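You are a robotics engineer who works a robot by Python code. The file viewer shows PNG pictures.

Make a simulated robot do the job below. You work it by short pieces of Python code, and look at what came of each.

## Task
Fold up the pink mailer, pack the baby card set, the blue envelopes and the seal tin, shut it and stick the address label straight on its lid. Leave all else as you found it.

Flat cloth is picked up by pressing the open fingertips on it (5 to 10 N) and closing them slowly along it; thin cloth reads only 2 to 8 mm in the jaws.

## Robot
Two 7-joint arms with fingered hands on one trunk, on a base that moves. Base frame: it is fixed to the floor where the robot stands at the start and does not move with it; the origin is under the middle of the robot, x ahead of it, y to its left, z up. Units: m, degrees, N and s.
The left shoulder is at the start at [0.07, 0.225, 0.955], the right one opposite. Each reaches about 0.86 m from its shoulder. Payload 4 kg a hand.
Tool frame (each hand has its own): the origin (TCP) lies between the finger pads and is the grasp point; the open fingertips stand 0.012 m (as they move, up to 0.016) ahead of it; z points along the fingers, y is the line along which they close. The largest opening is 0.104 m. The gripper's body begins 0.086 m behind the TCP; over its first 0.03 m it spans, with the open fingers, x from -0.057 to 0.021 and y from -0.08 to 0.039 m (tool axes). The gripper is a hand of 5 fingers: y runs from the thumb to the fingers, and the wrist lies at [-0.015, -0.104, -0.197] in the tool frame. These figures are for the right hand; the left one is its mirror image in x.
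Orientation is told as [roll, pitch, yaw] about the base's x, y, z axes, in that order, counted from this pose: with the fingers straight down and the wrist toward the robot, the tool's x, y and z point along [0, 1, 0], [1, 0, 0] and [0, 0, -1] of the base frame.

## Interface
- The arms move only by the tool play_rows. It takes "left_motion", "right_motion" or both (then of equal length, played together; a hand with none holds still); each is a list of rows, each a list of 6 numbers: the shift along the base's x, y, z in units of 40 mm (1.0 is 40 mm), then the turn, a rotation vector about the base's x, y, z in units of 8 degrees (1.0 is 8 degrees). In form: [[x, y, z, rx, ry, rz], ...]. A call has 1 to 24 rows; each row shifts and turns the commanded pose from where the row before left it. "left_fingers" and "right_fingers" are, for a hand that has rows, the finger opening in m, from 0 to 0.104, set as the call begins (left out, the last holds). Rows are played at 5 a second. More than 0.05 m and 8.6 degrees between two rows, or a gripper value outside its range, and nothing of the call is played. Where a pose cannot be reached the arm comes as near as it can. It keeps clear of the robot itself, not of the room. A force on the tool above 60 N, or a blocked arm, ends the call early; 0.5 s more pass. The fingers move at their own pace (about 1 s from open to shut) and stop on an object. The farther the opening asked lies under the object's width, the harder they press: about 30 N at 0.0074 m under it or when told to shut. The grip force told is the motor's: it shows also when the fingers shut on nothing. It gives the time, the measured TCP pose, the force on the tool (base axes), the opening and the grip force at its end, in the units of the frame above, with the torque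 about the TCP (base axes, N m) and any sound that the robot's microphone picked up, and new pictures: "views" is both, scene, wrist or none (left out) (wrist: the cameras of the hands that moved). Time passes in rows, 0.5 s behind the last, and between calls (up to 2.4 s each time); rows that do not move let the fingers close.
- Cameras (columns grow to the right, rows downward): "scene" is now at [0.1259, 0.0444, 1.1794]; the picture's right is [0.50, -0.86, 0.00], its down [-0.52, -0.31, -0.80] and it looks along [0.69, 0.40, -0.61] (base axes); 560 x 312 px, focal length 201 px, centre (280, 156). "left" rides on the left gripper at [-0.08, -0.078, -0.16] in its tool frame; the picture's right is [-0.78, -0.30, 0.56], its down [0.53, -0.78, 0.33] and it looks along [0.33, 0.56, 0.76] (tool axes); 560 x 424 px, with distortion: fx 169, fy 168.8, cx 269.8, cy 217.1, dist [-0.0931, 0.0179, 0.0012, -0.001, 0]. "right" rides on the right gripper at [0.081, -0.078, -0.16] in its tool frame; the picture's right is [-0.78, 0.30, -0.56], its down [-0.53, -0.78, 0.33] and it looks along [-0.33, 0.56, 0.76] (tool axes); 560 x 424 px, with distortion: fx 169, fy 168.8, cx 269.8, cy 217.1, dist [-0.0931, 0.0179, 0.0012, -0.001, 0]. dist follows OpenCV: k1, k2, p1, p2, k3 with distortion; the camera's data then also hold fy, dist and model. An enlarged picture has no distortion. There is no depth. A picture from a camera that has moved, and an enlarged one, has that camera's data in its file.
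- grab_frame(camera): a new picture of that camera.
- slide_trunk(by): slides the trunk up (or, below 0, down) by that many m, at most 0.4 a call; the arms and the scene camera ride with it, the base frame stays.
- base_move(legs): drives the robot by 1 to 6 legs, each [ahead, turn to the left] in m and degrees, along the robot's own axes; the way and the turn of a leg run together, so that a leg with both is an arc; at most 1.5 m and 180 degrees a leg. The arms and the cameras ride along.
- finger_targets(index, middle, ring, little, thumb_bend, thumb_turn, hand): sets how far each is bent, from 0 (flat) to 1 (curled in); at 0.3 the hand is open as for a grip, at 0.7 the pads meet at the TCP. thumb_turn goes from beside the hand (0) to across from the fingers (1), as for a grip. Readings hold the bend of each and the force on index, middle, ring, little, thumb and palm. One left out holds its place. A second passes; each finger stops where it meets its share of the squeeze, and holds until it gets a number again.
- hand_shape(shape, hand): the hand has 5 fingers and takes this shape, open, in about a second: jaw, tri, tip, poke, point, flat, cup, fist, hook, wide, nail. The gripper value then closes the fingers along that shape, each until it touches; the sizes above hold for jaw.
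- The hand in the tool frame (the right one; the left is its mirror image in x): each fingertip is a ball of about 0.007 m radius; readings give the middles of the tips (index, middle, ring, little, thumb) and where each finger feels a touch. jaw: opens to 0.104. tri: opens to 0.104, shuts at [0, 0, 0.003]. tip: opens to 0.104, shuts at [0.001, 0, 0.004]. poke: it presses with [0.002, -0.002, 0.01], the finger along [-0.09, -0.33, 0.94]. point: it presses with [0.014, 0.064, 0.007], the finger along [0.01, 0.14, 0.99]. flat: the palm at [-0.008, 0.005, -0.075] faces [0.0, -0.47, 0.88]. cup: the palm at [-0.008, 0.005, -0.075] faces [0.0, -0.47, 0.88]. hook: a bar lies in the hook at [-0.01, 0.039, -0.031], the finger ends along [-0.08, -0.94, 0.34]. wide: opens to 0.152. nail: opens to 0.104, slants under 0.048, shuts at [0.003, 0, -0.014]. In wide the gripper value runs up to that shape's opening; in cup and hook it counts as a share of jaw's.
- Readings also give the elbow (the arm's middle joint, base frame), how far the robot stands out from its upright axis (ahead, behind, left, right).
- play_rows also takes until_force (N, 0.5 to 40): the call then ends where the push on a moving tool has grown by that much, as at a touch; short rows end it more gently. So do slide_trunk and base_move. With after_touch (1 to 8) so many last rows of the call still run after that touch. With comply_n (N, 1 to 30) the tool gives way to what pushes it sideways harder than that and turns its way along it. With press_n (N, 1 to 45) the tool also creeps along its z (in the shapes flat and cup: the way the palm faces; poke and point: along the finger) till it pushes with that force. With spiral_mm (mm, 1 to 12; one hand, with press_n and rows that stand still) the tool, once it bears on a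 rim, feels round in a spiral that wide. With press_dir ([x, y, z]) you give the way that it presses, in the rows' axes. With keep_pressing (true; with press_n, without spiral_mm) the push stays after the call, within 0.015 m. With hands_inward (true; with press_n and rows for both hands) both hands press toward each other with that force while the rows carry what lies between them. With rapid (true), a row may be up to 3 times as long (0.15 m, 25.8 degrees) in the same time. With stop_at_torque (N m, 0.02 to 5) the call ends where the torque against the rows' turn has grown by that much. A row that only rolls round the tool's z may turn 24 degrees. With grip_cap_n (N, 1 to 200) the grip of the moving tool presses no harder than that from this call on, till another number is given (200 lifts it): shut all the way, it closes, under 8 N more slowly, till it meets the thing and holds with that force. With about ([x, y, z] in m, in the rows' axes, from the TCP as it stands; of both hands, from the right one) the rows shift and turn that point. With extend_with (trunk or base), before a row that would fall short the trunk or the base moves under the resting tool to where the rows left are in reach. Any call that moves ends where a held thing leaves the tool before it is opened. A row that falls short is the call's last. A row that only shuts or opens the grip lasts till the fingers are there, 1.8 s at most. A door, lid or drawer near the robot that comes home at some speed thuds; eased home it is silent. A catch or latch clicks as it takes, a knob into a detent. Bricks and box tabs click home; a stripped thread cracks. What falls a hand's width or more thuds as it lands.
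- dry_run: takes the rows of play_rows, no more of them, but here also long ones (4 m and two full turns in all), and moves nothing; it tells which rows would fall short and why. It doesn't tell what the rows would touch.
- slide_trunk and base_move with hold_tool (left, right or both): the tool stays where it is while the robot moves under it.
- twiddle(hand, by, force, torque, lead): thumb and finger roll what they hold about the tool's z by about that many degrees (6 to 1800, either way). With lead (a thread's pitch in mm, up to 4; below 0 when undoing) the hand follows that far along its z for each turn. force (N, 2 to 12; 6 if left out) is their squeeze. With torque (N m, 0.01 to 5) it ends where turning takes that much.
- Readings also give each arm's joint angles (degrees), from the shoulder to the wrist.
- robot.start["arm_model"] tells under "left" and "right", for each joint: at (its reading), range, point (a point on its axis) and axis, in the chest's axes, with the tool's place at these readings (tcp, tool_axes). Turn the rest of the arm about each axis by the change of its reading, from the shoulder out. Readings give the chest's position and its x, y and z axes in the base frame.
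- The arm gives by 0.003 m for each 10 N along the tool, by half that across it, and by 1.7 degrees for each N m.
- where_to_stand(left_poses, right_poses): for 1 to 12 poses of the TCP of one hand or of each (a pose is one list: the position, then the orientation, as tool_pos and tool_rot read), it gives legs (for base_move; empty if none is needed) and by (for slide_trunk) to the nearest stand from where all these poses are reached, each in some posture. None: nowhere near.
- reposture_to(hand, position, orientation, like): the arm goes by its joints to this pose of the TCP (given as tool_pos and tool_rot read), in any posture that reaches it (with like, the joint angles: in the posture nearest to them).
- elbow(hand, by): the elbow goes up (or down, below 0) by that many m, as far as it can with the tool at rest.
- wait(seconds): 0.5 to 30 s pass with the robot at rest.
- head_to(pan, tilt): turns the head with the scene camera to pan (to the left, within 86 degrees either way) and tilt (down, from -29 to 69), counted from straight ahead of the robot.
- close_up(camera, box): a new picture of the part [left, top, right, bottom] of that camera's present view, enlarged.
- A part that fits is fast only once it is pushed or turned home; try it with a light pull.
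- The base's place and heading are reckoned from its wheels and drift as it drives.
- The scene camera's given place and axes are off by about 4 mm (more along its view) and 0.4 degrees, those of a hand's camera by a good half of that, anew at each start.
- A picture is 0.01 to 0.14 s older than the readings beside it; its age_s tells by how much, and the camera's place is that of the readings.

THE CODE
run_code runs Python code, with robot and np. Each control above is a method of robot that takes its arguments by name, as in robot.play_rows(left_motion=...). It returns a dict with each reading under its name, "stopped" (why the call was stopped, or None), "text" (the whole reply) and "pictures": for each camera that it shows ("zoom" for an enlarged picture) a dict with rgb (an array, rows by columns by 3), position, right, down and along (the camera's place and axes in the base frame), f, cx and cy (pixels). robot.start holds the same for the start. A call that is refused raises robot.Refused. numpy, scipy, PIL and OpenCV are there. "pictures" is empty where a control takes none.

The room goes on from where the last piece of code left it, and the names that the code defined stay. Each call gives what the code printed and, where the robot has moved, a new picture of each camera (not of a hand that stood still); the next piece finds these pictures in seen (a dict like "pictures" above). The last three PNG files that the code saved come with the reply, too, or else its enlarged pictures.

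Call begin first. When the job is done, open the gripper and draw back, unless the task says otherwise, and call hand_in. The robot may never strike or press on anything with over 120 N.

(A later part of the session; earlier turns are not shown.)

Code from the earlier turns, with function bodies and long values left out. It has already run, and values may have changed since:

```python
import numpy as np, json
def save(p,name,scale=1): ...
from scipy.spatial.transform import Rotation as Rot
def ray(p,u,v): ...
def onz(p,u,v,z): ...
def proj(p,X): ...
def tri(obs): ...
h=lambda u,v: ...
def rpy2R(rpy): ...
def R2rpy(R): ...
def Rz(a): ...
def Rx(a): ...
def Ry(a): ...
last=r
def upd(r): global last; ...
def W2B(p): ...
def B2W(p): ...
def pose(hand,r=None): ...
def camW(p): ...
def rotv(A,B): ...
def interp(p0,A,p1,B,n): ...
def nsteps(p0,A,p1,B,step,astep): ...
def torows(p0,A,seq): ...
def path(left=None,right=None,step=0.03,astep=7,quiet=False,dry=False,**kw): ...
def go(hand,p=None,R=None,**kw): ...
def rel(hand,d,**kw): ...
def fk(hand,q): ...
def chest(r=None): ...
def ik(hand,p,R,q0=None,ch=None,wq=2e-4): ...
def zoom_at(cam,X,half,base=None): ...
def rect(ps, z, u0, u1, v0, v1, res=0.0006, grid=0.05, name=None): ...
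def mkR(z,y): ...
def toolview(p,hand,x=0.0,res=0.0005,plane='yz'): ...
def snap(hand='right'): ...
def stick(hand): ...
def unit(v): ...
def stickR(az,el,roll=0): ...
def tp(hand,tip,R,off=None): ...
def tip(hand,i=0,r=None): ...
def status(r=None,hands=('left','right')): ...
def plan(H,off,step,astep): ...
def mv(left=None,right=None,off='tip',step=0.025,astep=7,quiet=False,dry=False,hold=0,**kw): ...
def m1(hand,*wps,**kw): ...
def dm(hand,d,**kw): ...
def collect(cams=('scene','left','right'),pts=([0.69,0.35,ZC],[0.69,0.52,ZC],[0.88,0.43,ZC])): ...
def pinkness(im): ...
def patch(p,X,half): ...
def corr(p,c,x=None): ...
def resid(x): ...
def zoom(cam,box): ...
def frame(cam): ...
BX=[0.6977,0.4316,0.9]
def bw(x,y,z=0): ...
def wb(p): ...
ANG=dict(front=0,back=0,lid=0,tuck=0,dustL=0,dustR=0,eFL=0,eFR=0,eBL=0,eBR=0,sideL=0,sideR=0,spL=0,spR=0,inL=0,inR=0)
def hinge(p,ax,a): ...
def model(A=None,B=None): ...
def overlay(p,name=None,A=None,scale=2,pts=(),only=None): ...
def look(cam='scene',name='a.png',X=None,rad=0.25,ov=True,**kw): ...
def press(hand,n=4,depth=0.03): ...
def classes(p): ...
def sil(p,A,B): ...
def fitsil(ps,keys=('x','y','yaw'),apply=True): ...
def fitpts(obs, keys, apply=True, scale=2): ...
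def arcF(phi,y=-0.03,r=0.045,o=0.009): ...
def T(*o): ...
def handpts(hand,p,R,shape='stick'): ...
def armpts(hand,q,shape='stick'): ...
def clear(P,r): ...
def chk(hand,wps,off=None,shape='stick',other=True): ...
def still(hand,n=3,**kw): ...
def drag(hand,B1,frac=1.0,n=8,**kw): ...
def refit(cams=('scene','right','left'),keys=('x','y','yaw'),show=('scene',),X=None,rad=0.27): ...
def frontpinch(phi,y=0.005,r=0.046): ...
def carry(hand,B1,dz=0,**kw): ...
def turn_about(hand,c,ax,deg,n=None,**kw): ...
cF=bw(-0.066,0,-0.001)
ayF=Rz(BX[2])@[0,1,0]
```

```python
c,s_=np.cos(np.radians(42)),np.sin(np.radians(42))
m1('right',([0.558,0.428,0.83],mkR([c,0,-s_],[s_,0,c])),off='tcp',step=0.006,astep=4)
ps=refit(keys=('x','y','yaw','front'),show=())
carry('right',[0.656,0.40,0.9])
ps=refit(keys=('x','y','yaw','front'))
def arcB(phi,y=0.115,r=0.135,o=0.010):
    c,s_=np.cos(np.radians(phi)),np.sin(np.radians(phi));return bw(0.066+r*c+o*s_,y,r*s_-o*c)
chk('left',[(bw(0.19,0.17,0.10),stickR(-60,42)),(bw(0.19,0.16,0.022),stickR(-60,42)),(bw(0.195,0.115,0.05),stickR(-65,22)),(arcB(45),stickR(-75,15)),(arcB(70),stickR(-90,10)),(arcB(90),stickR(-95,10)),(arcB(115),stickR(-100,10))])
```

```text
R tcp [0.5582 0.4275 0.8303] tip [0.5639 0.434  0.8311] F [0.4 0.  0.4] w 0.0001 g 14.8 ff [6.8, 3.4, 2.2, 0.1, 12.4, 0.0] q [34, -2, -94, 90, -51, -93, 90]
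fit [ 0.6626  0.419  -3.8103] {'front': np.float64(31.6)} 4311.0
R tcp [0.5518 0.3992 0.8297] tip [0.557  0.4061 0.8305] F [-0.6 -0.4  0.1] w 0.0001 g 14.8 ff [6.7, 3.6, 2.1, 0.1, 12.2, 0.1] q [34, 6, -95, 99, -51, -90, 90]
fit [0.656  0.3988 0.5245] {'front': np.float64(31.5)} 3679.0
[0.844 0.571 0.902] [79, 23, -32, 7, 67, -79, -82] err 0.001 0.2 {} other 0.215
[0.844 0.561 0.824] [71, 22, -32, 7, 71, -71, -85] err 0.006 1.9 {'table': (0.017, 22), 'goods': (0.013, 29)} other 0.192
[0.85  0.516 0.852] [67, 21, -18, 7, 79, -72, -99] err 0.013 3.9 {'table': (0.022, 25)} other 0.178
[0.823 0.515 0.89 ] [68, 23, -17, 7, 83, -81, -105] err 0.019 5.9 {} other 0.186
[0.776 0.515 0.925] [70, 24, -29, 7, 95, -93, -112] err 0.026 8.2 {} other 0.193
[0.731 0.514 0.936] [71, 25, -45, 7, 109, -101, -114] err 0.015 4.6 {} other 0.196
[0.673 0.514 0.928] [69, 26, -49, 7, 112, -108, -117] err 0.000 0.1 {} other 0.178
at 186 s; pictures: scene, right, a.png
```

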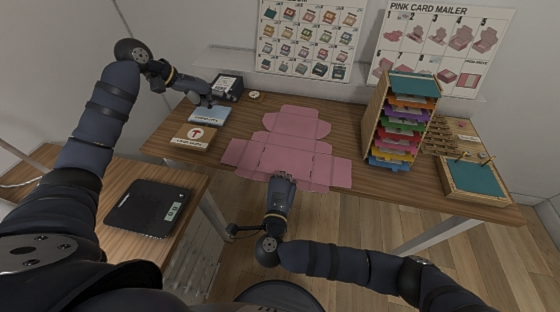

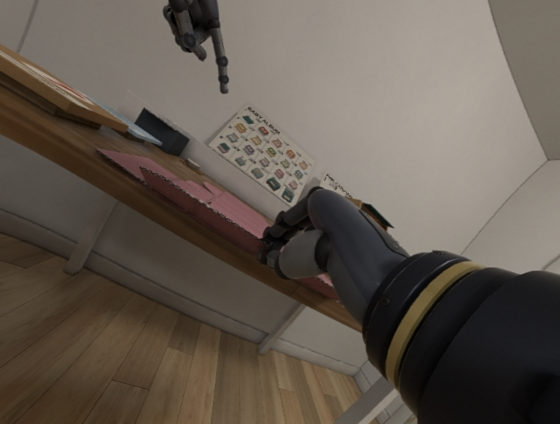

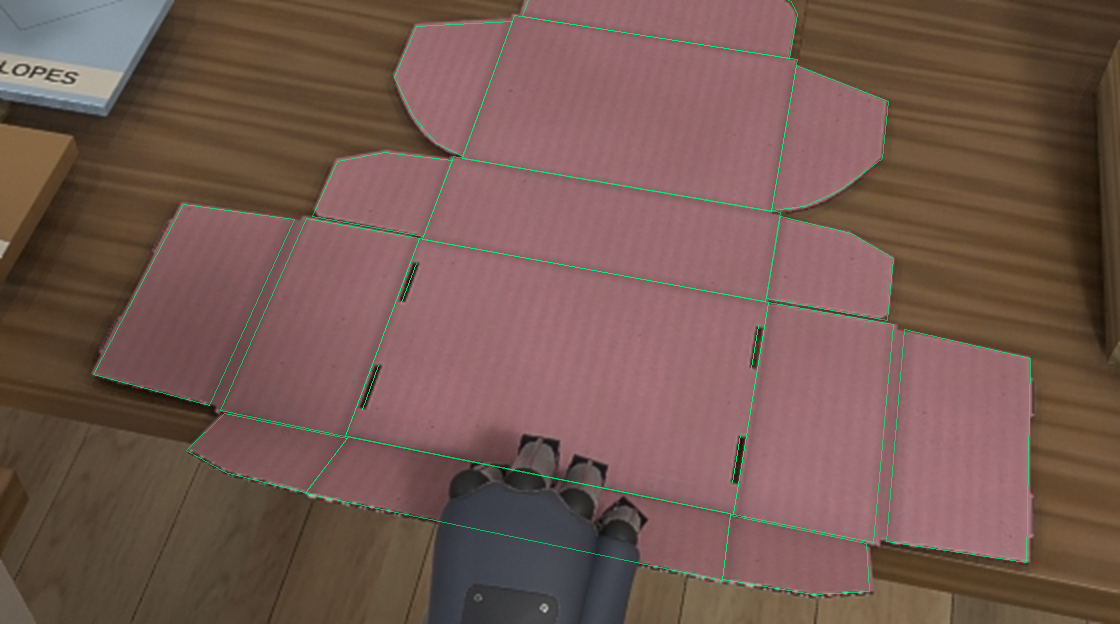

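```python
upd(robot.base_move(legs=[[0.08,0]],hold_tool='both'));status();print(B2W(last['right_elbow']),B2W(last['left_elbow']),chest()[0])
upd(robot.head_to(pan=12,tilt=50))
ps=refit(keys=('x','y','yaw','front'))
chk('left',[(bw(0.19,0.17,0.10),stickR(-60,42)),(bw(0.19,0.16,0.022),stickR(-60,42)),(bw(0.195,0.115,0.05),stickR(-65,22)),(arcB(45),stickR(-72,20)),(arcB(70),stickR(-82,20)),(arcB(90),stickR(-92,20)),(arcB(115),stickR(-97,15))])
```

```text
L tcp [0.6588 0.6626 0.9626] tip [0.7188 0.5864 0.9875] F [0.6 0.5 0.2] w 0.0453 g 0.0 ff [0.0, 0.0, 0.0, 0.0, 0.1, 0.1] q [15, 58, 7, 108, 81, -87, -25]
R tcp [0.5506 0.3996 0.8291] tip [0.5558 0.4065 0.8299] F [ 0.1 -1.2  0.2] w 0.0001 g 14.9 ff [6.7, 3.5, 1.8, 0.0, 12.1, 0.1] q [28, 5, -101, 104, -59, -98, 87]
[0.3881 0.0619 0.8842] [0.3275 0.7984 1.0153] [0.1794 0.3007 1.1763]
fit [ 0.6556  0.3963 -0.3941] {'front': np.float64(31.6)} 2824.0
[0.847 0.565 0.902] [50, 37, -18, 61, 67, -91, -58] err 0.000 0.0 {} other 0.182
[0.847 0.555 0.824] [45, 34, -19, 56, 66, -82, -64] err 0.000 0.0 {'table': (0.015, 22), 'goods': (0.014, 29)} other 0.165
[0.851 0.51  0.852] [42, 29, -10, 49, 78, -80, -79] err 0.000 0.0 {'table': (0.018, 25)} other 0.148
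[0.825 0.51  0.89 ] [44, 31, -9, 51, 82, -87, -81] err 0.000 0.0 {} other 0.156
[0.778 0.511 0.925] [44, 34, -11, 57, 87, -97, -82] err 0.000 0.0 {} other 0.165
[0.732 0.511 0.936] [44, 36, -13, 59, 91, -104, -85] err 0.000 0.0 {} other 0.170
[0.674 0.511 0.928] [34, 37, -9, 68, 97, -106, -86] err 0.000 0.0 {} other 0.162
at 189 s; pictures: scene, a.png
```

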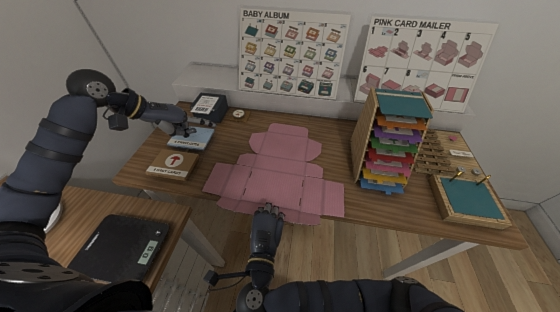

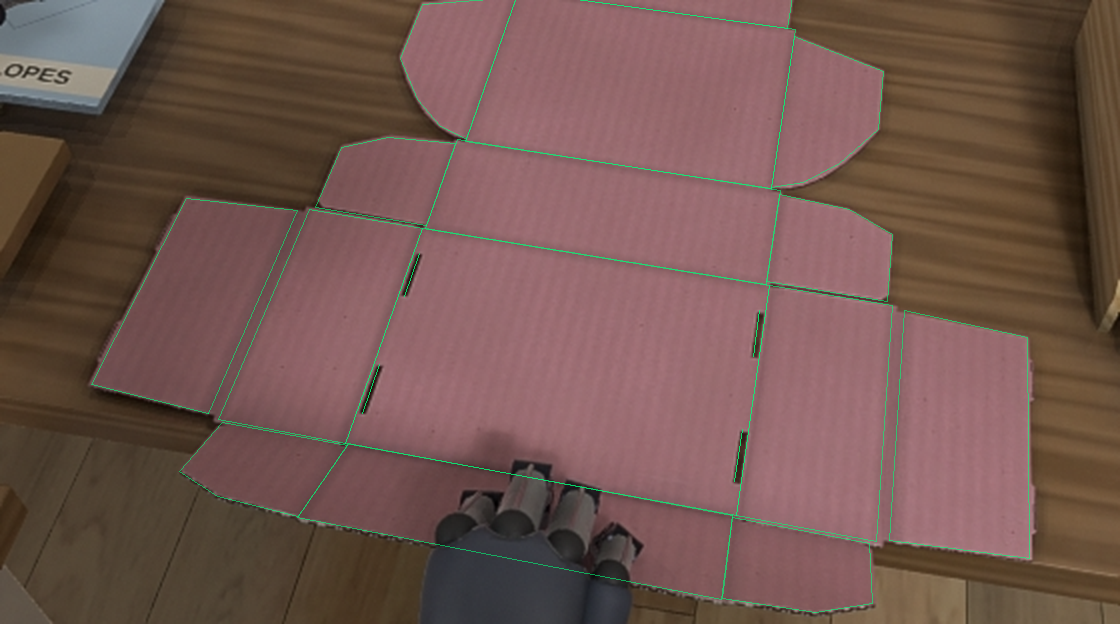

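```python
m1('left',([0.82,0.60,0.97],stickR(-60,42)),(bw(0.195,0.18,0.08),None))
pF0,RF0=pose('right');cE=bw(0.319,0,0);ay=Rz(BX[2])@[0,1,0]
turn_about('right',cE,ay,24,n=12,hold=2)
print(B2W(last['right_elbow']))
z=look(ov=False,X=bw(0.1,0,0.06),rad=0.33);zl=look('left','b.png',X=bw(0.15,0.1,0.04),rad=0.2,ov=False)
```

```text
L tcp [0.8131 0.6649 0.8641] tip [0.8522 0.5742 0.8802] F [-0.7  0.2  0.9] w 0.0453 g 0.0 ff [0.0, 0.0, 0.0, 0.0, 0.0, 0.0] q [51, 38, -22, 57, 70, -86, -61]
R tcp [0.5582 0.3993 0.8861] tip [0.5628 0.4044 0.8869] F [ 0.6 -0.3 -0.2] w 0.0001 g 14.7 ff [7.3, 3.8, 1.0, 0.1, 12.3, 0.0] q [26, 3, -90, 116, -51, -99, 72]
  >> None ["right hand out of reach, approached as far as the arm can: row 5 (row 5: the arm would meet the robot's body; short by 0.015 m and 2.0 degrees)"]
Traceback (most recent call last):
  File "code39", line 4, in <module>
    turn_about('right',cE,ay,24,n=12,hold=2)
    ~~~~~~~~~~^^^^^^^^^^^^^^^^^^^^^^^^^^^^^^
  File "code34", line 6, in turn_about
    return m1(hand,*w,off='tcp',**kw)
  File "code20", line 36, in m1
    def m1(hand,*wps,**kw): return mv(**{hand:[w if isinstance(w,tuple) else (w,None) for w in wps]},**kw)
                                   ~~^^^^^^^^^^^^^^^^^^^^^^^^^^^^^^^^^^^^^^^^^^^^^^^^^^^^^^^^^^^^^^^^^^^^^
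  File "code20", line 34, in mv
    if bad: raise RuntimeError('out of reach')
            ^^^^^^^^^^^^^^^^^^^^^^^^^^^^^^^^^^
RuntimeError: out of reach
at 193 s; pictures: scene, right, left
```

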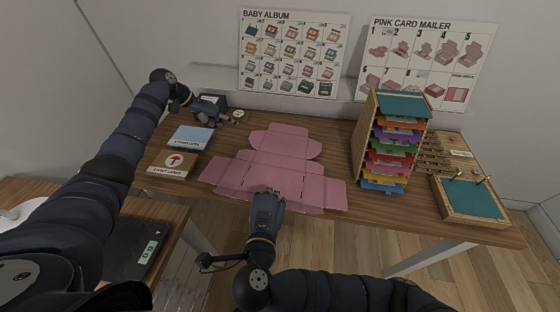

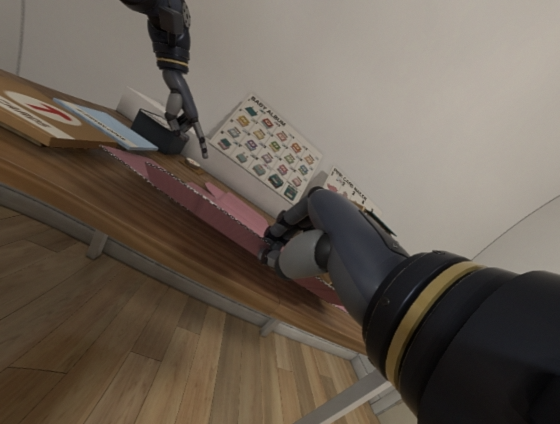

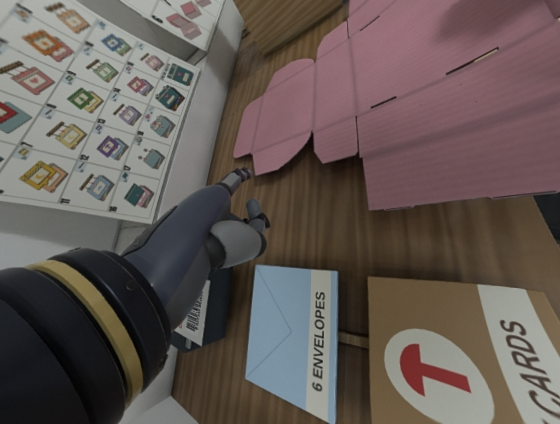

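```python
def Rp_(el,yaw=0): 
    c,s_=np.cos(np.radians(el)),np.sin(np.radians(el));return Rz(yaw)@mkR([c,0,-s_],[s_,0,c])
m1('right',([0.575,0.399,0.90],Rp_(62)),([0.60,0.399,1.0],Rp_(70)),off='tcp',dry=True)
```

```text
7 right hand would fall short: row 7 (row 7: the arm would meet the robot's body; short by 0.021 m and 2.0 degrees; another posture of the arm reaches the last pose; with extend_with the robot looks for a place from which the rows are in reach)
right fingertips at the last pose, as now bent (base frame): [[0.727, -0.039, 0.999], [0.718, -0.051, 0.998], [0.706, -0.063, 1.001], [0.692, -0.071, 1.013], [0.716, -0.037, 0.995]]
at 193 s; pictures: scene
```

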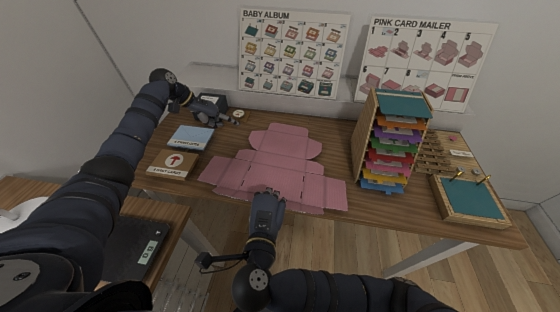

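```python
m1('right',([0.575,0.399,0.90],Rp_(62)),([0.605,0.399,0.985],Rp_(72)),off='tcp',step=0.01,astep=4,hold=2)
z=look(ov=False,X=bw(0.1,0,0.06),rad=0.33);zl=look('left','b.png',X=bw(0.15,0.1,0.04),rad=0.2,ov=False)
```

```text
R tcp [0.6017 0.3991 0.9764] tip [0.6066 0.4038 0.9753] F [-0.  -0.6  0.1] w 0.0001 g 15.0 ff [7.5, 3.4, 0.7, 0.0, 11.7, 0.1] q [36, -12, -66, 117, -25, -115, 52]
  >> None ["right hand out of reach, approached as far as the arm can: row 14 (row 14: the arm would meet the robot's body; short by 0.009 m and 1.0 degrees)"]
Traceback (most recent call last):
  File "code41", line 2, in <module>
    m1('right',([0.575,0.399,0.90],Rp_(62)),([0.605,0.399,0.985],Rp_(72)),off='tcp',step=0.01,astep=4,hold=2)
    ~~^^^^^^^^^^^^^^^^^^^^^^^^^^^^^^^^^^^^^^^^^^^^^^^^^^^^^^^^^^^^^^^^^^^^^^^^^^^^^^^^^^^^^^^^^^^^^^^^^^^^^^^
  File "code20", line 36, in m1
    def m1(hand,*wps,**kw): return mv(**{hand:[w if isinstance(w,tuple) else (w,None) for w in wps]},**kw)
                                   ~~^^^^^^^^^^^^^^^^^^^^^^^^^^^^^^^^^^^^^^^^^^^^^^^^^^^^^^^^^^^^^^^^^^^^^
  File "code20", line 34, in mv
    if bad: raise RuntimeError('out of reach')
            ^^^^^^^^^^^^^^^^^^^^^^^^^^^^^^^^^^
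RuntimeError: out of reach
at 196 s; pictures: scene, right
```

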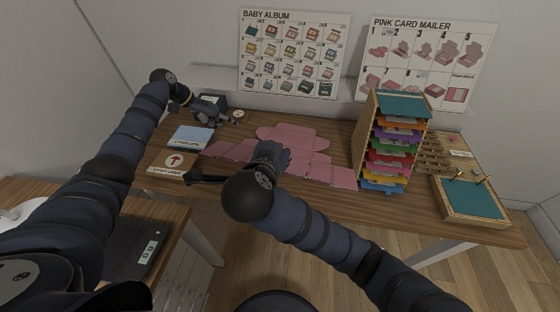

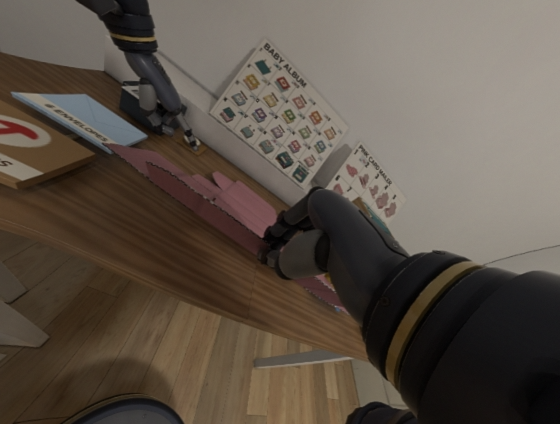

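```python
z=look(ov=False,X=bw(0.18,0.1,0.04),rad=0.2);zl=look('left','b.png',X=bw(0.19,0.1,0.03),rad=0.16,ov=False);zr=look('right','c.png',X=bw(0.19,0.1,0.03),rad=0.16,ov=False)
```

```text
at 196 s; pictures: a.png, b.png, c.png
```

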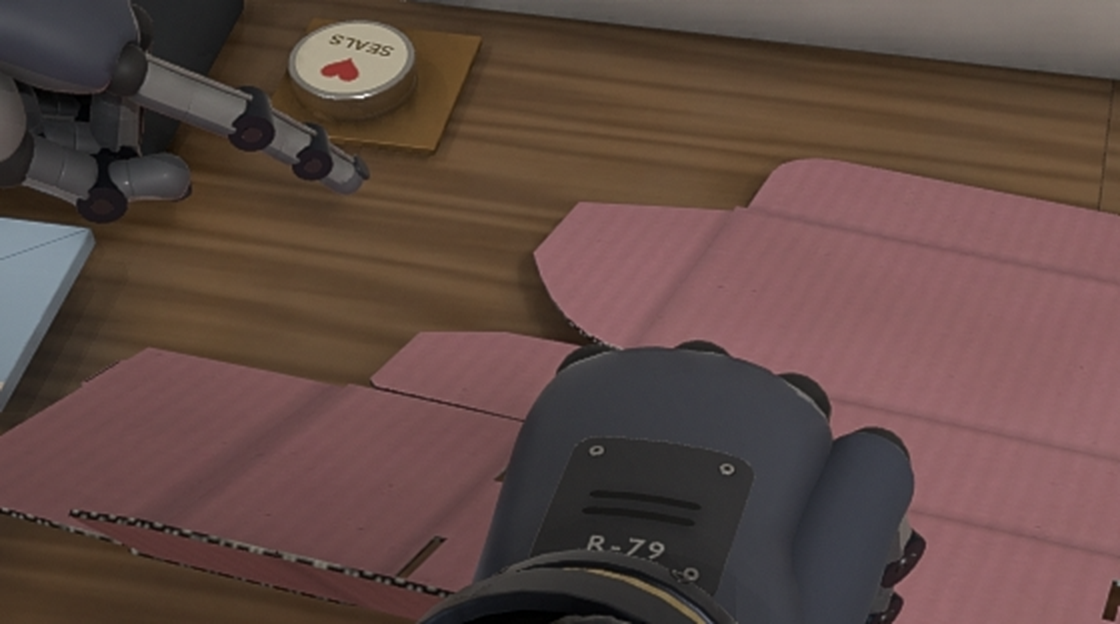

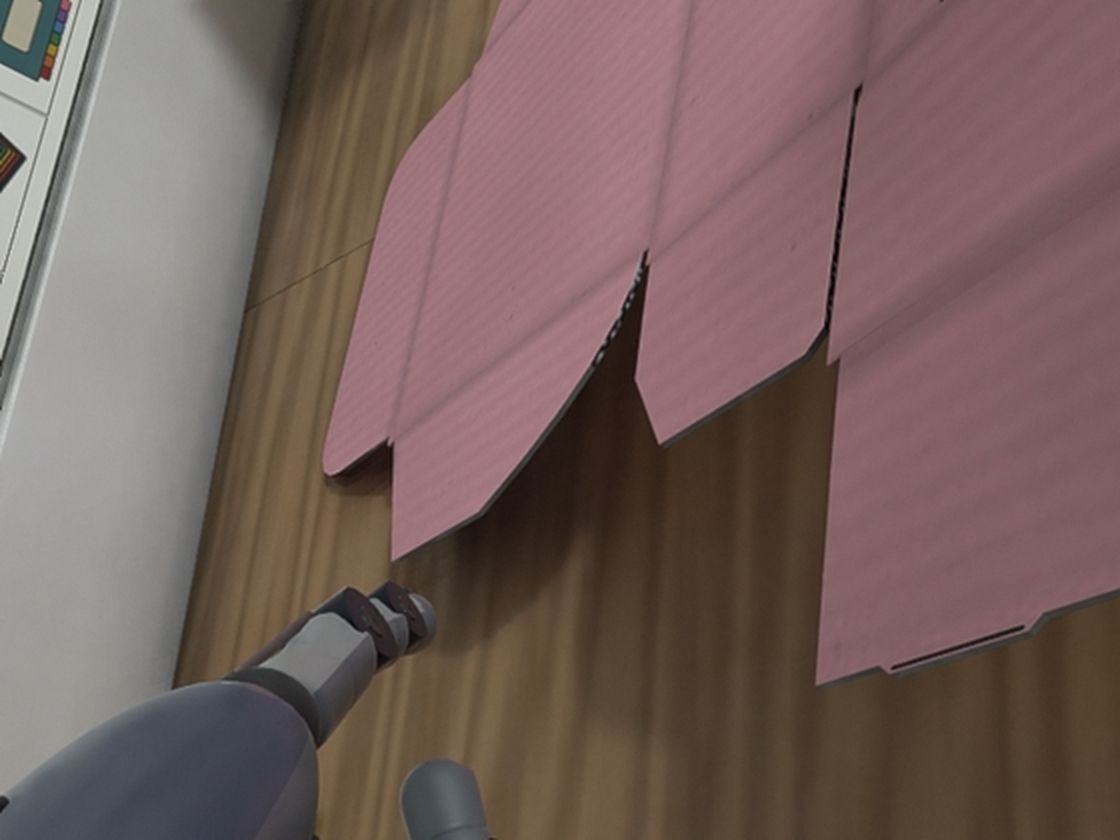

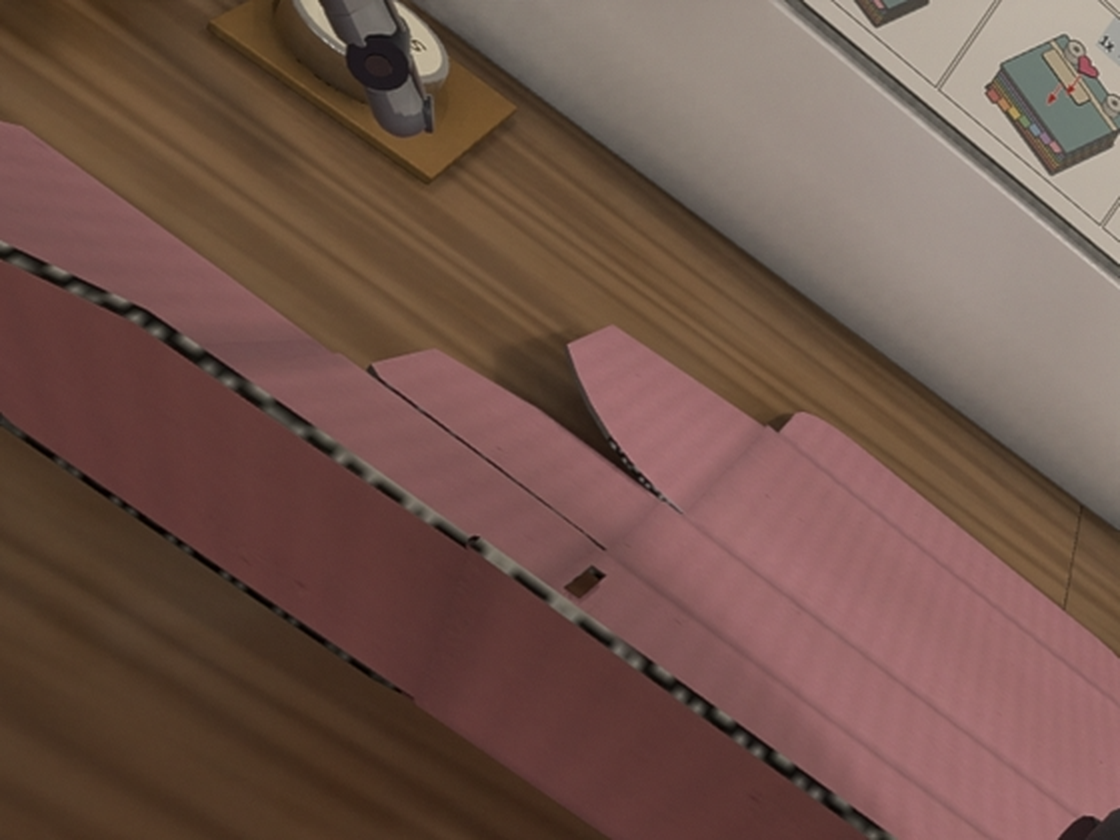

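```python
print('dust near',T((z,534,253),(zl,482,513),(zr,568,346)))
print('dust far',T((z,579,202),(zl,393,560),(zr,611,325)))
print('ear',T((z,417,332),(zl,660,443),(zr,437,349)))
print('notch',T((zl,648,252),(zr,682,512)))
print('side',T((z,150,348),(zl,818,685),(zr,20,125)))
```

```text
dust near (array([0.8658, 0.5146, 0.8411]), [0.0007, 0.0014, 0.0007])
dust far (array([0.9108, 0.5106, 0.8276]), [0.0008, 0.0007, 0.0008])
ear (array([0.7965, 0.5333, 0.8652]), [0.0004, 0.0005, 0.0008])
notch (array([0.8076, 0.4655, 0.8577]), [0.0011, 0.0011])
side (array([0.7556, 0.6087, 0.8832]), [0.0006, 0.0006, 0.0003])
at 196 s; pictures: none, as the robot has not moved
```

```python
chk('left',[([0.86,0.54,0.823],stickR(-65,42)),([0.872,0.497,0.826],stickR(-65,38)),([0.868,0.483,0.848],stickR(-68,24))])
m1('left',([0.858,0.555,0.85],stickR(-65,42)),[0.862,0.535,0.823],step=0.012)
m1('left',([0.872,0.50,0.825],stickR(-65,39)),([0.868,0.483,0.848],stickR(-68,24)),step=0.005,astep=3,hold=2)
z=look(ov=False,X=bw(0.15,0.05,0.04),rad=0.27);zl=look('left','b.png',X=bw(0.19,0.1,0.03),rad=0.16,ov=False)
```

```text
[0.86  0.54  0.823] [52, 31, -25, 45, 69, -81, -71] err 0.000 0.0 {'table': (0.015, 22), 'goods': (0.028, 29)} other 0.066
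[0.872 0.497 0.826] [52, 28, -25, 45, 70, -79, -70] err 0.000 0.0 {'table': (0.016, 25)} other 0.059
[0.868 0.483 0.848] [50, 26, -17, 40, 79, -78, -82] err 0.000 0.0 {'table': (0.018, 25)} other 0.058
L tcp [0.8313 0.628  0.8083] tip [0.8623 0.5343 0.8247] F [ 0.9  0.7 -0.9] w 0.0453 g 0.0 ff [0.1, 0.1, 0.1, 0.0, 0.0, 0.0] q [52, 31, -25, 46, 68, -81, -70]
L tcp [0.8462 0.57   0.8014] tip [0.8682 0.4832 0.8467] F [-0.2  0.6 -0.4] w 0.0459 g 0.2 ff [0.4, 0.0, 0.0, 0.0, 0.1, 0.0] q [50, 26, -17, 39, 79, -79, -83]
at 202 s; pictures: scene, left, a.png, b.png
```

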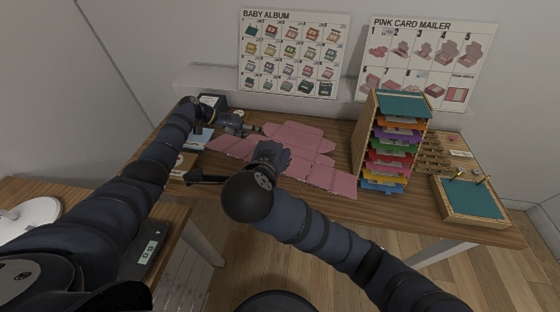

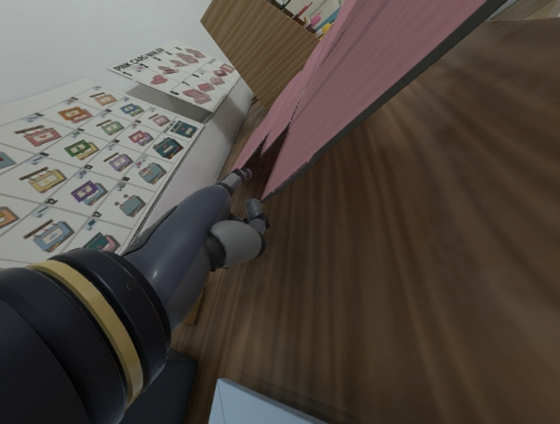

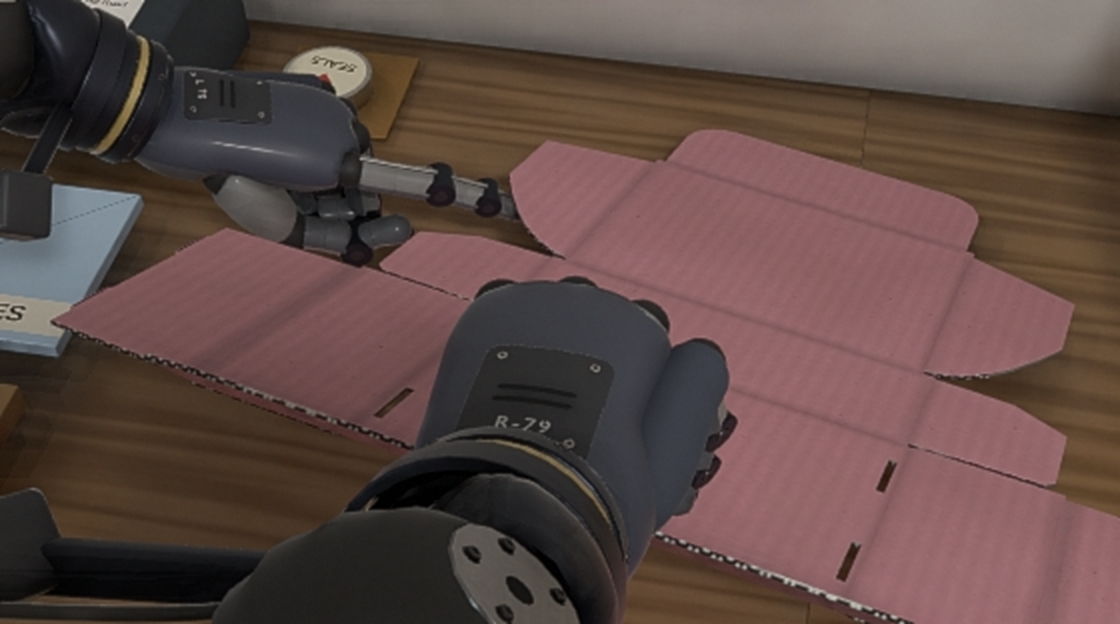

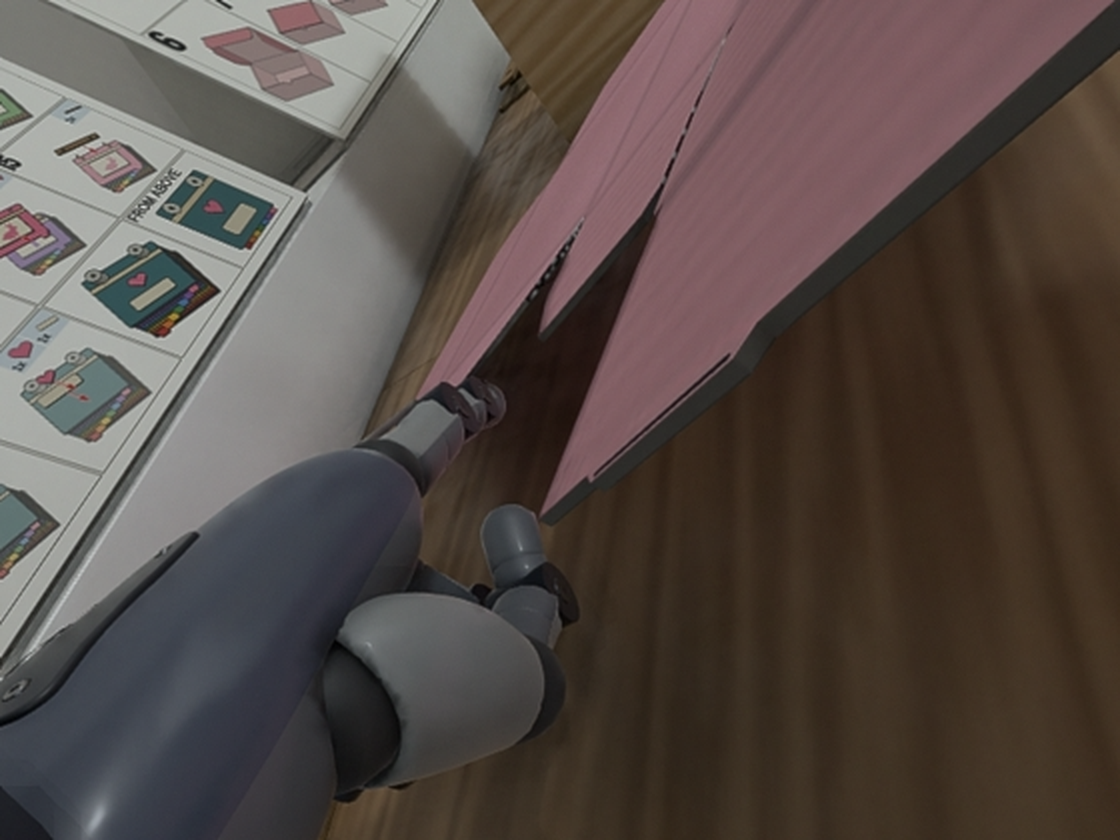

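```python
m1('right',([0.578,0.402,0.91],Rp_(64,2)),([0.562,0.404,0.835],Rp_(55,3)),off='tcp',step=0.008,astep=3,hold=2)
status(None,['left'])
z=look(ov=False,X=bw(0.08,0.03,0.04),rad=0.3);zl=look('left','b.png',X=bw(0.19,0.1,0.05),rad=0.16,ov=False)
```

```text
R tcp [0.56   0.4033 0.8359] tip [0.5669 0.4102 0.8351] F [-0.3 -0.1 -0.2] w 0.0001 g 14.4 ff [10.7, 1.4, 0.0, 0.0, 12.1, 0.0] q [29, 2, -93, 109, -44, -100, 80]
L tcp [0.8461 0.5701 0.8014] tip [0.8635 0.4803 0.85  ] F [ 0.   0.4 -0.1] w 0.0484 g 0.3 ff [0.5, 0.0, 0.1, 0.0, 0.1, 0.0] q [50, 26, -17, 39, 79, -79, -83]
at 206 s; pictures: scene, right, left, a.png, b.png
```

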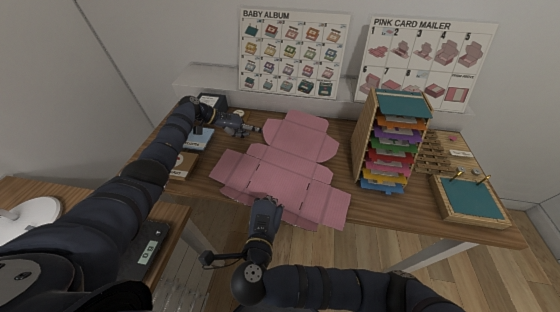

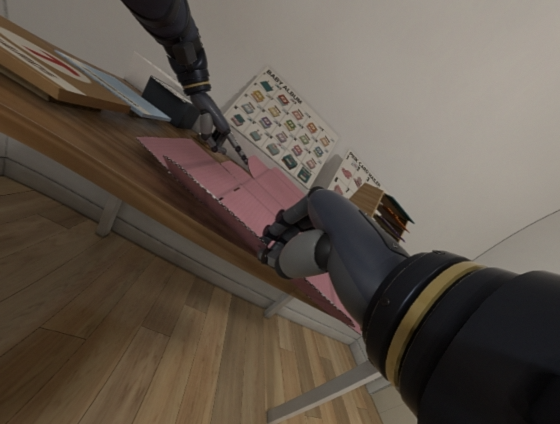

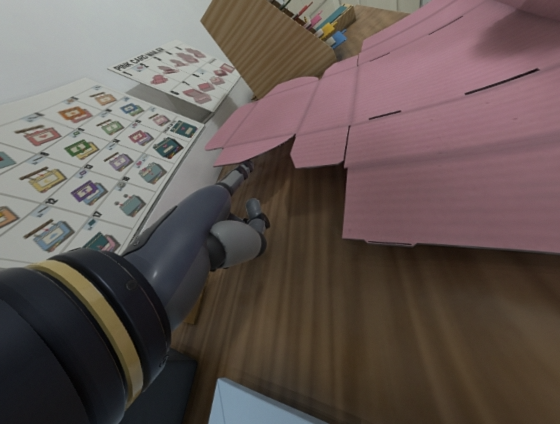

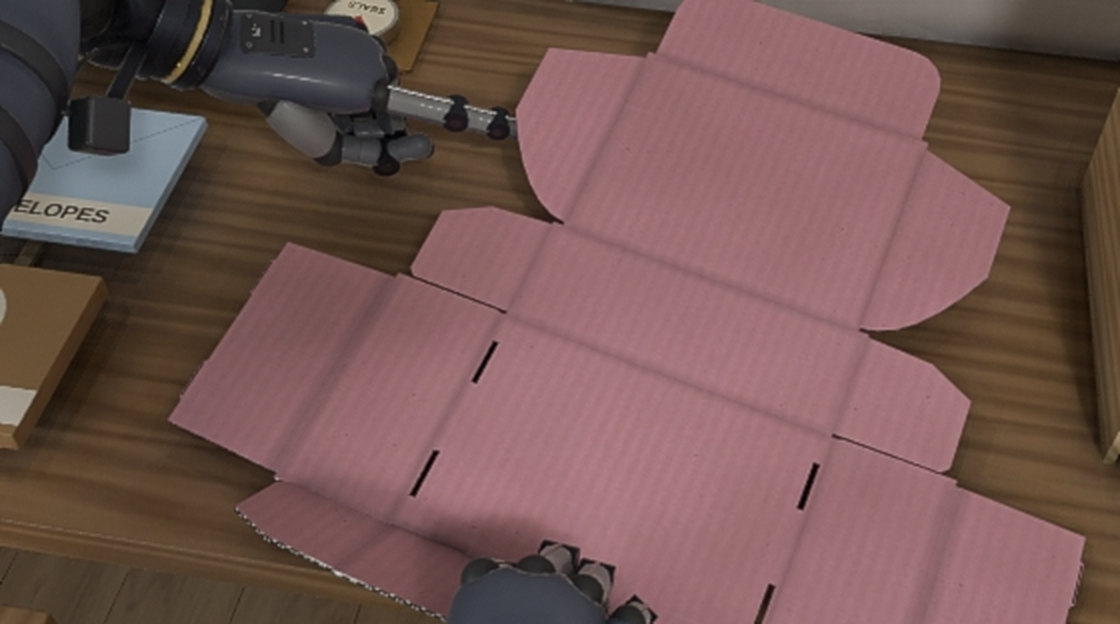

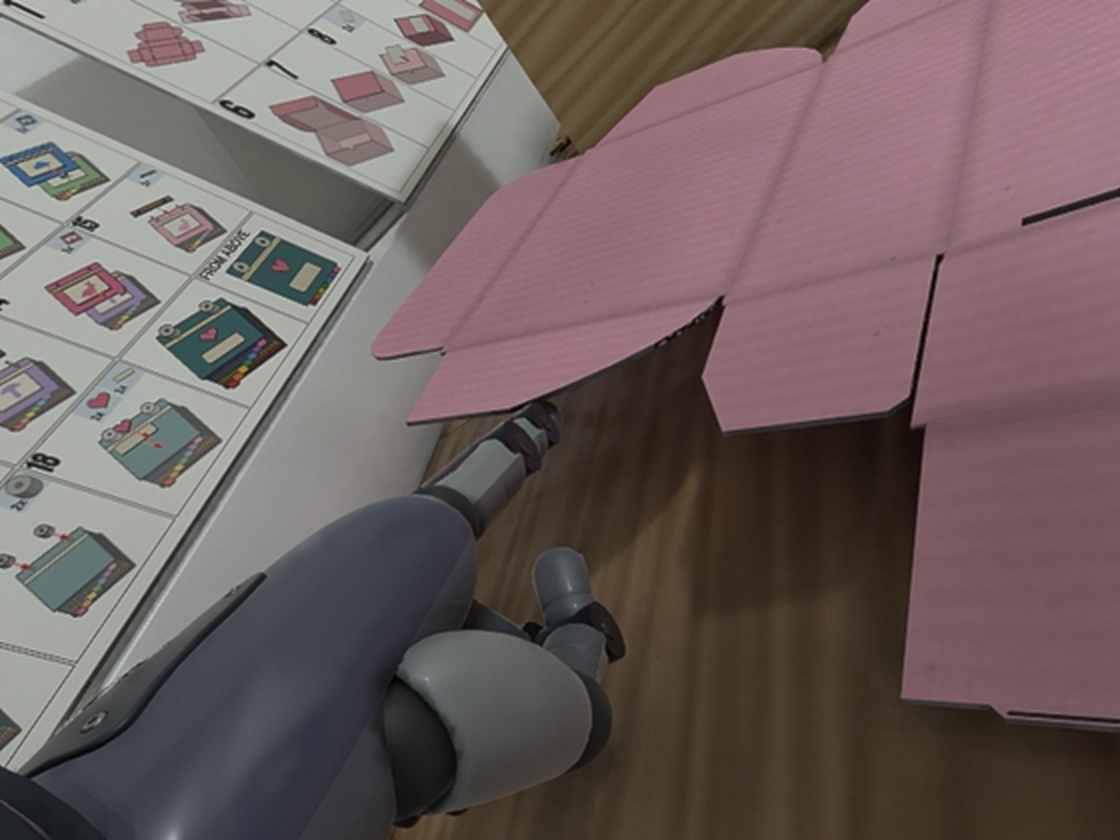

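```python
print('dust near',T((z,518,107),(zl,505,413)))
print('dust far',T((z,548,48),(zl,408,421)))
print('notch',T((z,563,222),(zl,722,297)))
print('ear',T((z,441,211),(zl,723,432)))
print('back crease L',T((z,505,311),(zl,940,256)))
print('side',T((z,289,242),(zl,902,697)))
for n,uv in dict(sideLfront=(170,420),bcR=(833,436),sideRback=(1084,538)).items(): print(n,onz(z,*h(*uv),0.81))
```

```text
dust near (array([0.8652, 0.4824, 0.8669]), [0.0009, 0.0009])
dust far (array([0.9066, 0.4731, 0.8792]), [0.0011, 0.0011])
notch (array([0.801 , 0.4417, 0.8432]), [0.0007, 0.0007])
ear (array([0.7949, 0.5118, 0.8449]), [0.0003, 0.0003])
back crease L (array([0.7408, 0.4614, 0.8309]), [0.0006, 0.0006])
side (array([0.7599, 0.5914, 0.8395]), [0.0004, 0.0004])
sideLfront [0.6509 0.6232 0.81  ]
bcR [0.7082 0.2756 0.81  ]
sideRback [0.6711 0.1471 0.81  ]
at 206 s; pictures: none, as the robot has not moved
```

```python
still('right',5,right_fingers=0.0,grip_cap_n=35)
dm('left',[0.006,-0.022,-0.001],step=0.003,hold=2)
status()
z=look(ov=False,X=bw(0.08,0.03,0.04),rad=0.3);zl=look('left','b.png',X=bw(0.19,0.1,0.05),rad=0.16,ov=False)
```

```text
R tcp [0.5601 0.4033 0.8359] tip [0.5662 0.4103 0.8355] F [ 0.  -0.1 -0. ] w 0.0001 g 29.6 ff [19.4, 5.2, 0.5, 0.0, 25.0, 0.1] q [29, 2, -93, 109, -44, -100, 80]
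L tcp [0.8523 0.5488 0.8017] tip [0.8762 0.4626 0.8472] F [-0.1  0.4 -0.4] w 0.0463 g 0.2 ff [0.7, 0.0, 0.1, 0.0, 0.1, 0.0] q [50, 24, -18, 39, 78, -77, -81]
L tcp [0.8523 0.5488 0.8017] tip [0.8762 0.4626 0.8472] F [-0.1  0.4 -0.4] w 0.0463 g 0.2 ff [0.7, 0.0, 0.1, 0.0, 0.1, 0.0] q [50, 24, -18, 39, 78, -77, -81]
R tcp [0.5603 0.4033 0.836 ] tip [0.5671 0.4097 0.8349] F [-0.2 -0.5 -0.1] w 0.0001 g 29.7 ff [20.2, 4.9, 0.2, 0.0, 25.1, 0.0] q [29, 2, -93, 109, -44, -100, 80]
at 210 s; pictures: scene, left, a.png, b.png
```

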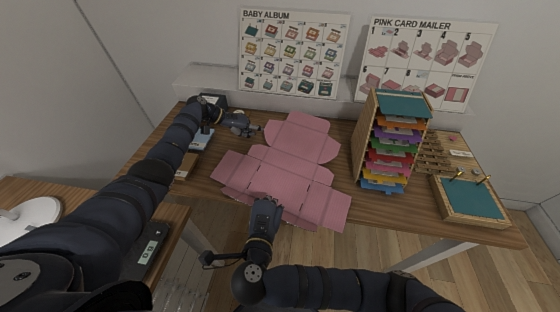

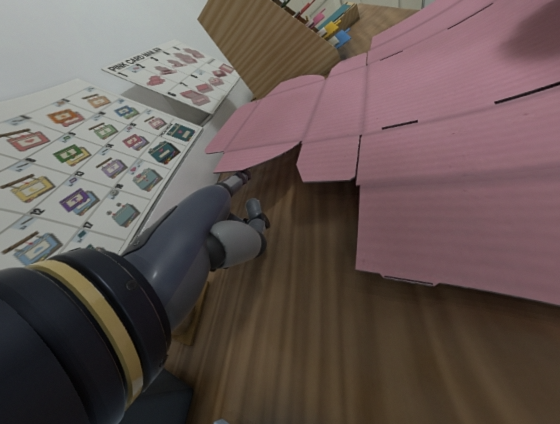

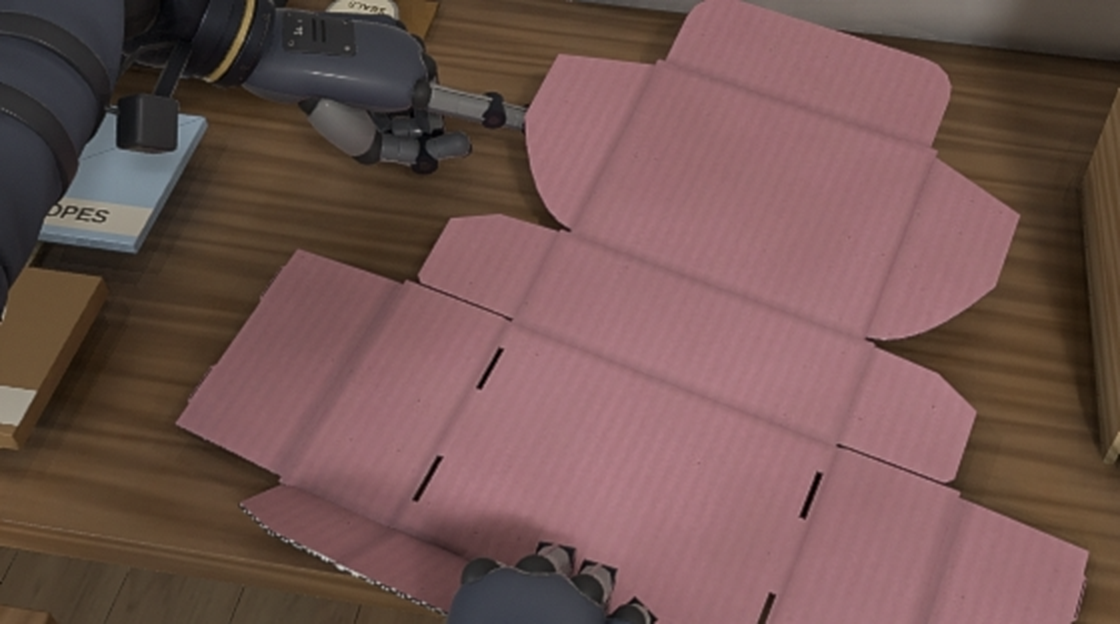

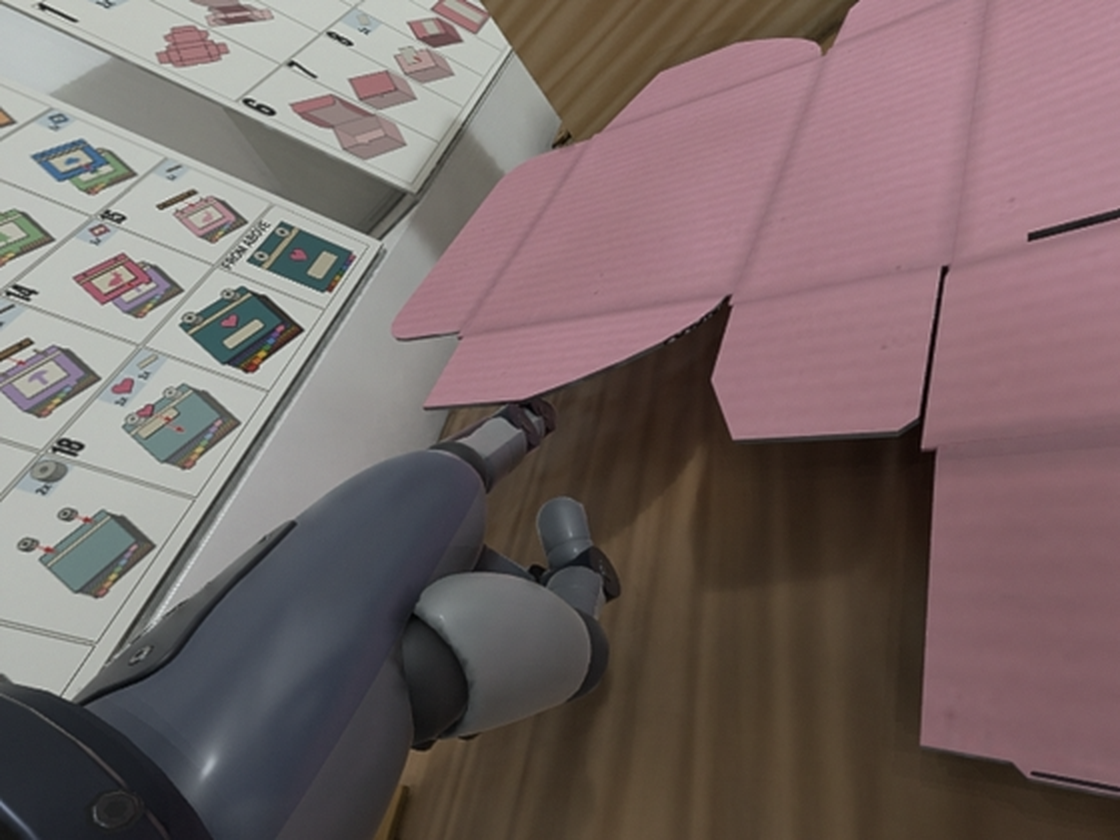

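```python
chk('left',[([0.872,0.44,0.862],stickR(-70,11))])
m1('left',([0.874,0.457,0.860],stickR(-70,13)),([0.874,0.438,0.862],stickR(-70,11)),step=0.003,astep=2,hold=2)
status()
z=look(ov=False,X=bw(0.08,0.03,0.04),rad=0.3);zl=look('left','b.png',X=bw(0.19,0.1,0.05),rad=0.16,ov=False)
```

```text
[0.872 0.44  0.862] [51, 20, -11, 30, 86, -78, -94] err 0.000 0.0 {'table': (0.014, 25), 'goods': (0.04, 16)} other 0.097
L tcp [0.8587 0.5119 0.798 ] tip [0.871  0.433  0.8721] F [ 0.6  0.3 -0.5] w 0.0512 g 0.6 ff [0.4, 0.1, 0.0, 0.0, 0.1, 0.0] q [51, 20, -12, 30, 86, -77, -93]
L tcp [0.8587 0.5119 0.798 ] tip [0.871  0.433  0.8721] F [ 0.6  0.3 -0.5] w 0.0512 g 0.6 ff [0.4, 0.1, 0.0, 0.0, 0.1, 0.0] q [51, 20, -12, 30, 86, -77, -93]
R tcp [0.5601 0.4034 0.836 ] tip [0.5654 0.4096 0.8354] F [-0.7 -0.2  0. ] w 0.0001 g 30.3 ff [20.3, 5.1, 0.4, 0.1, 26.0, 0.0] q [29, 2, -93, 109, -44, -100, 80]
at 214 s; pictures: scene, left, a.png, b.png
```

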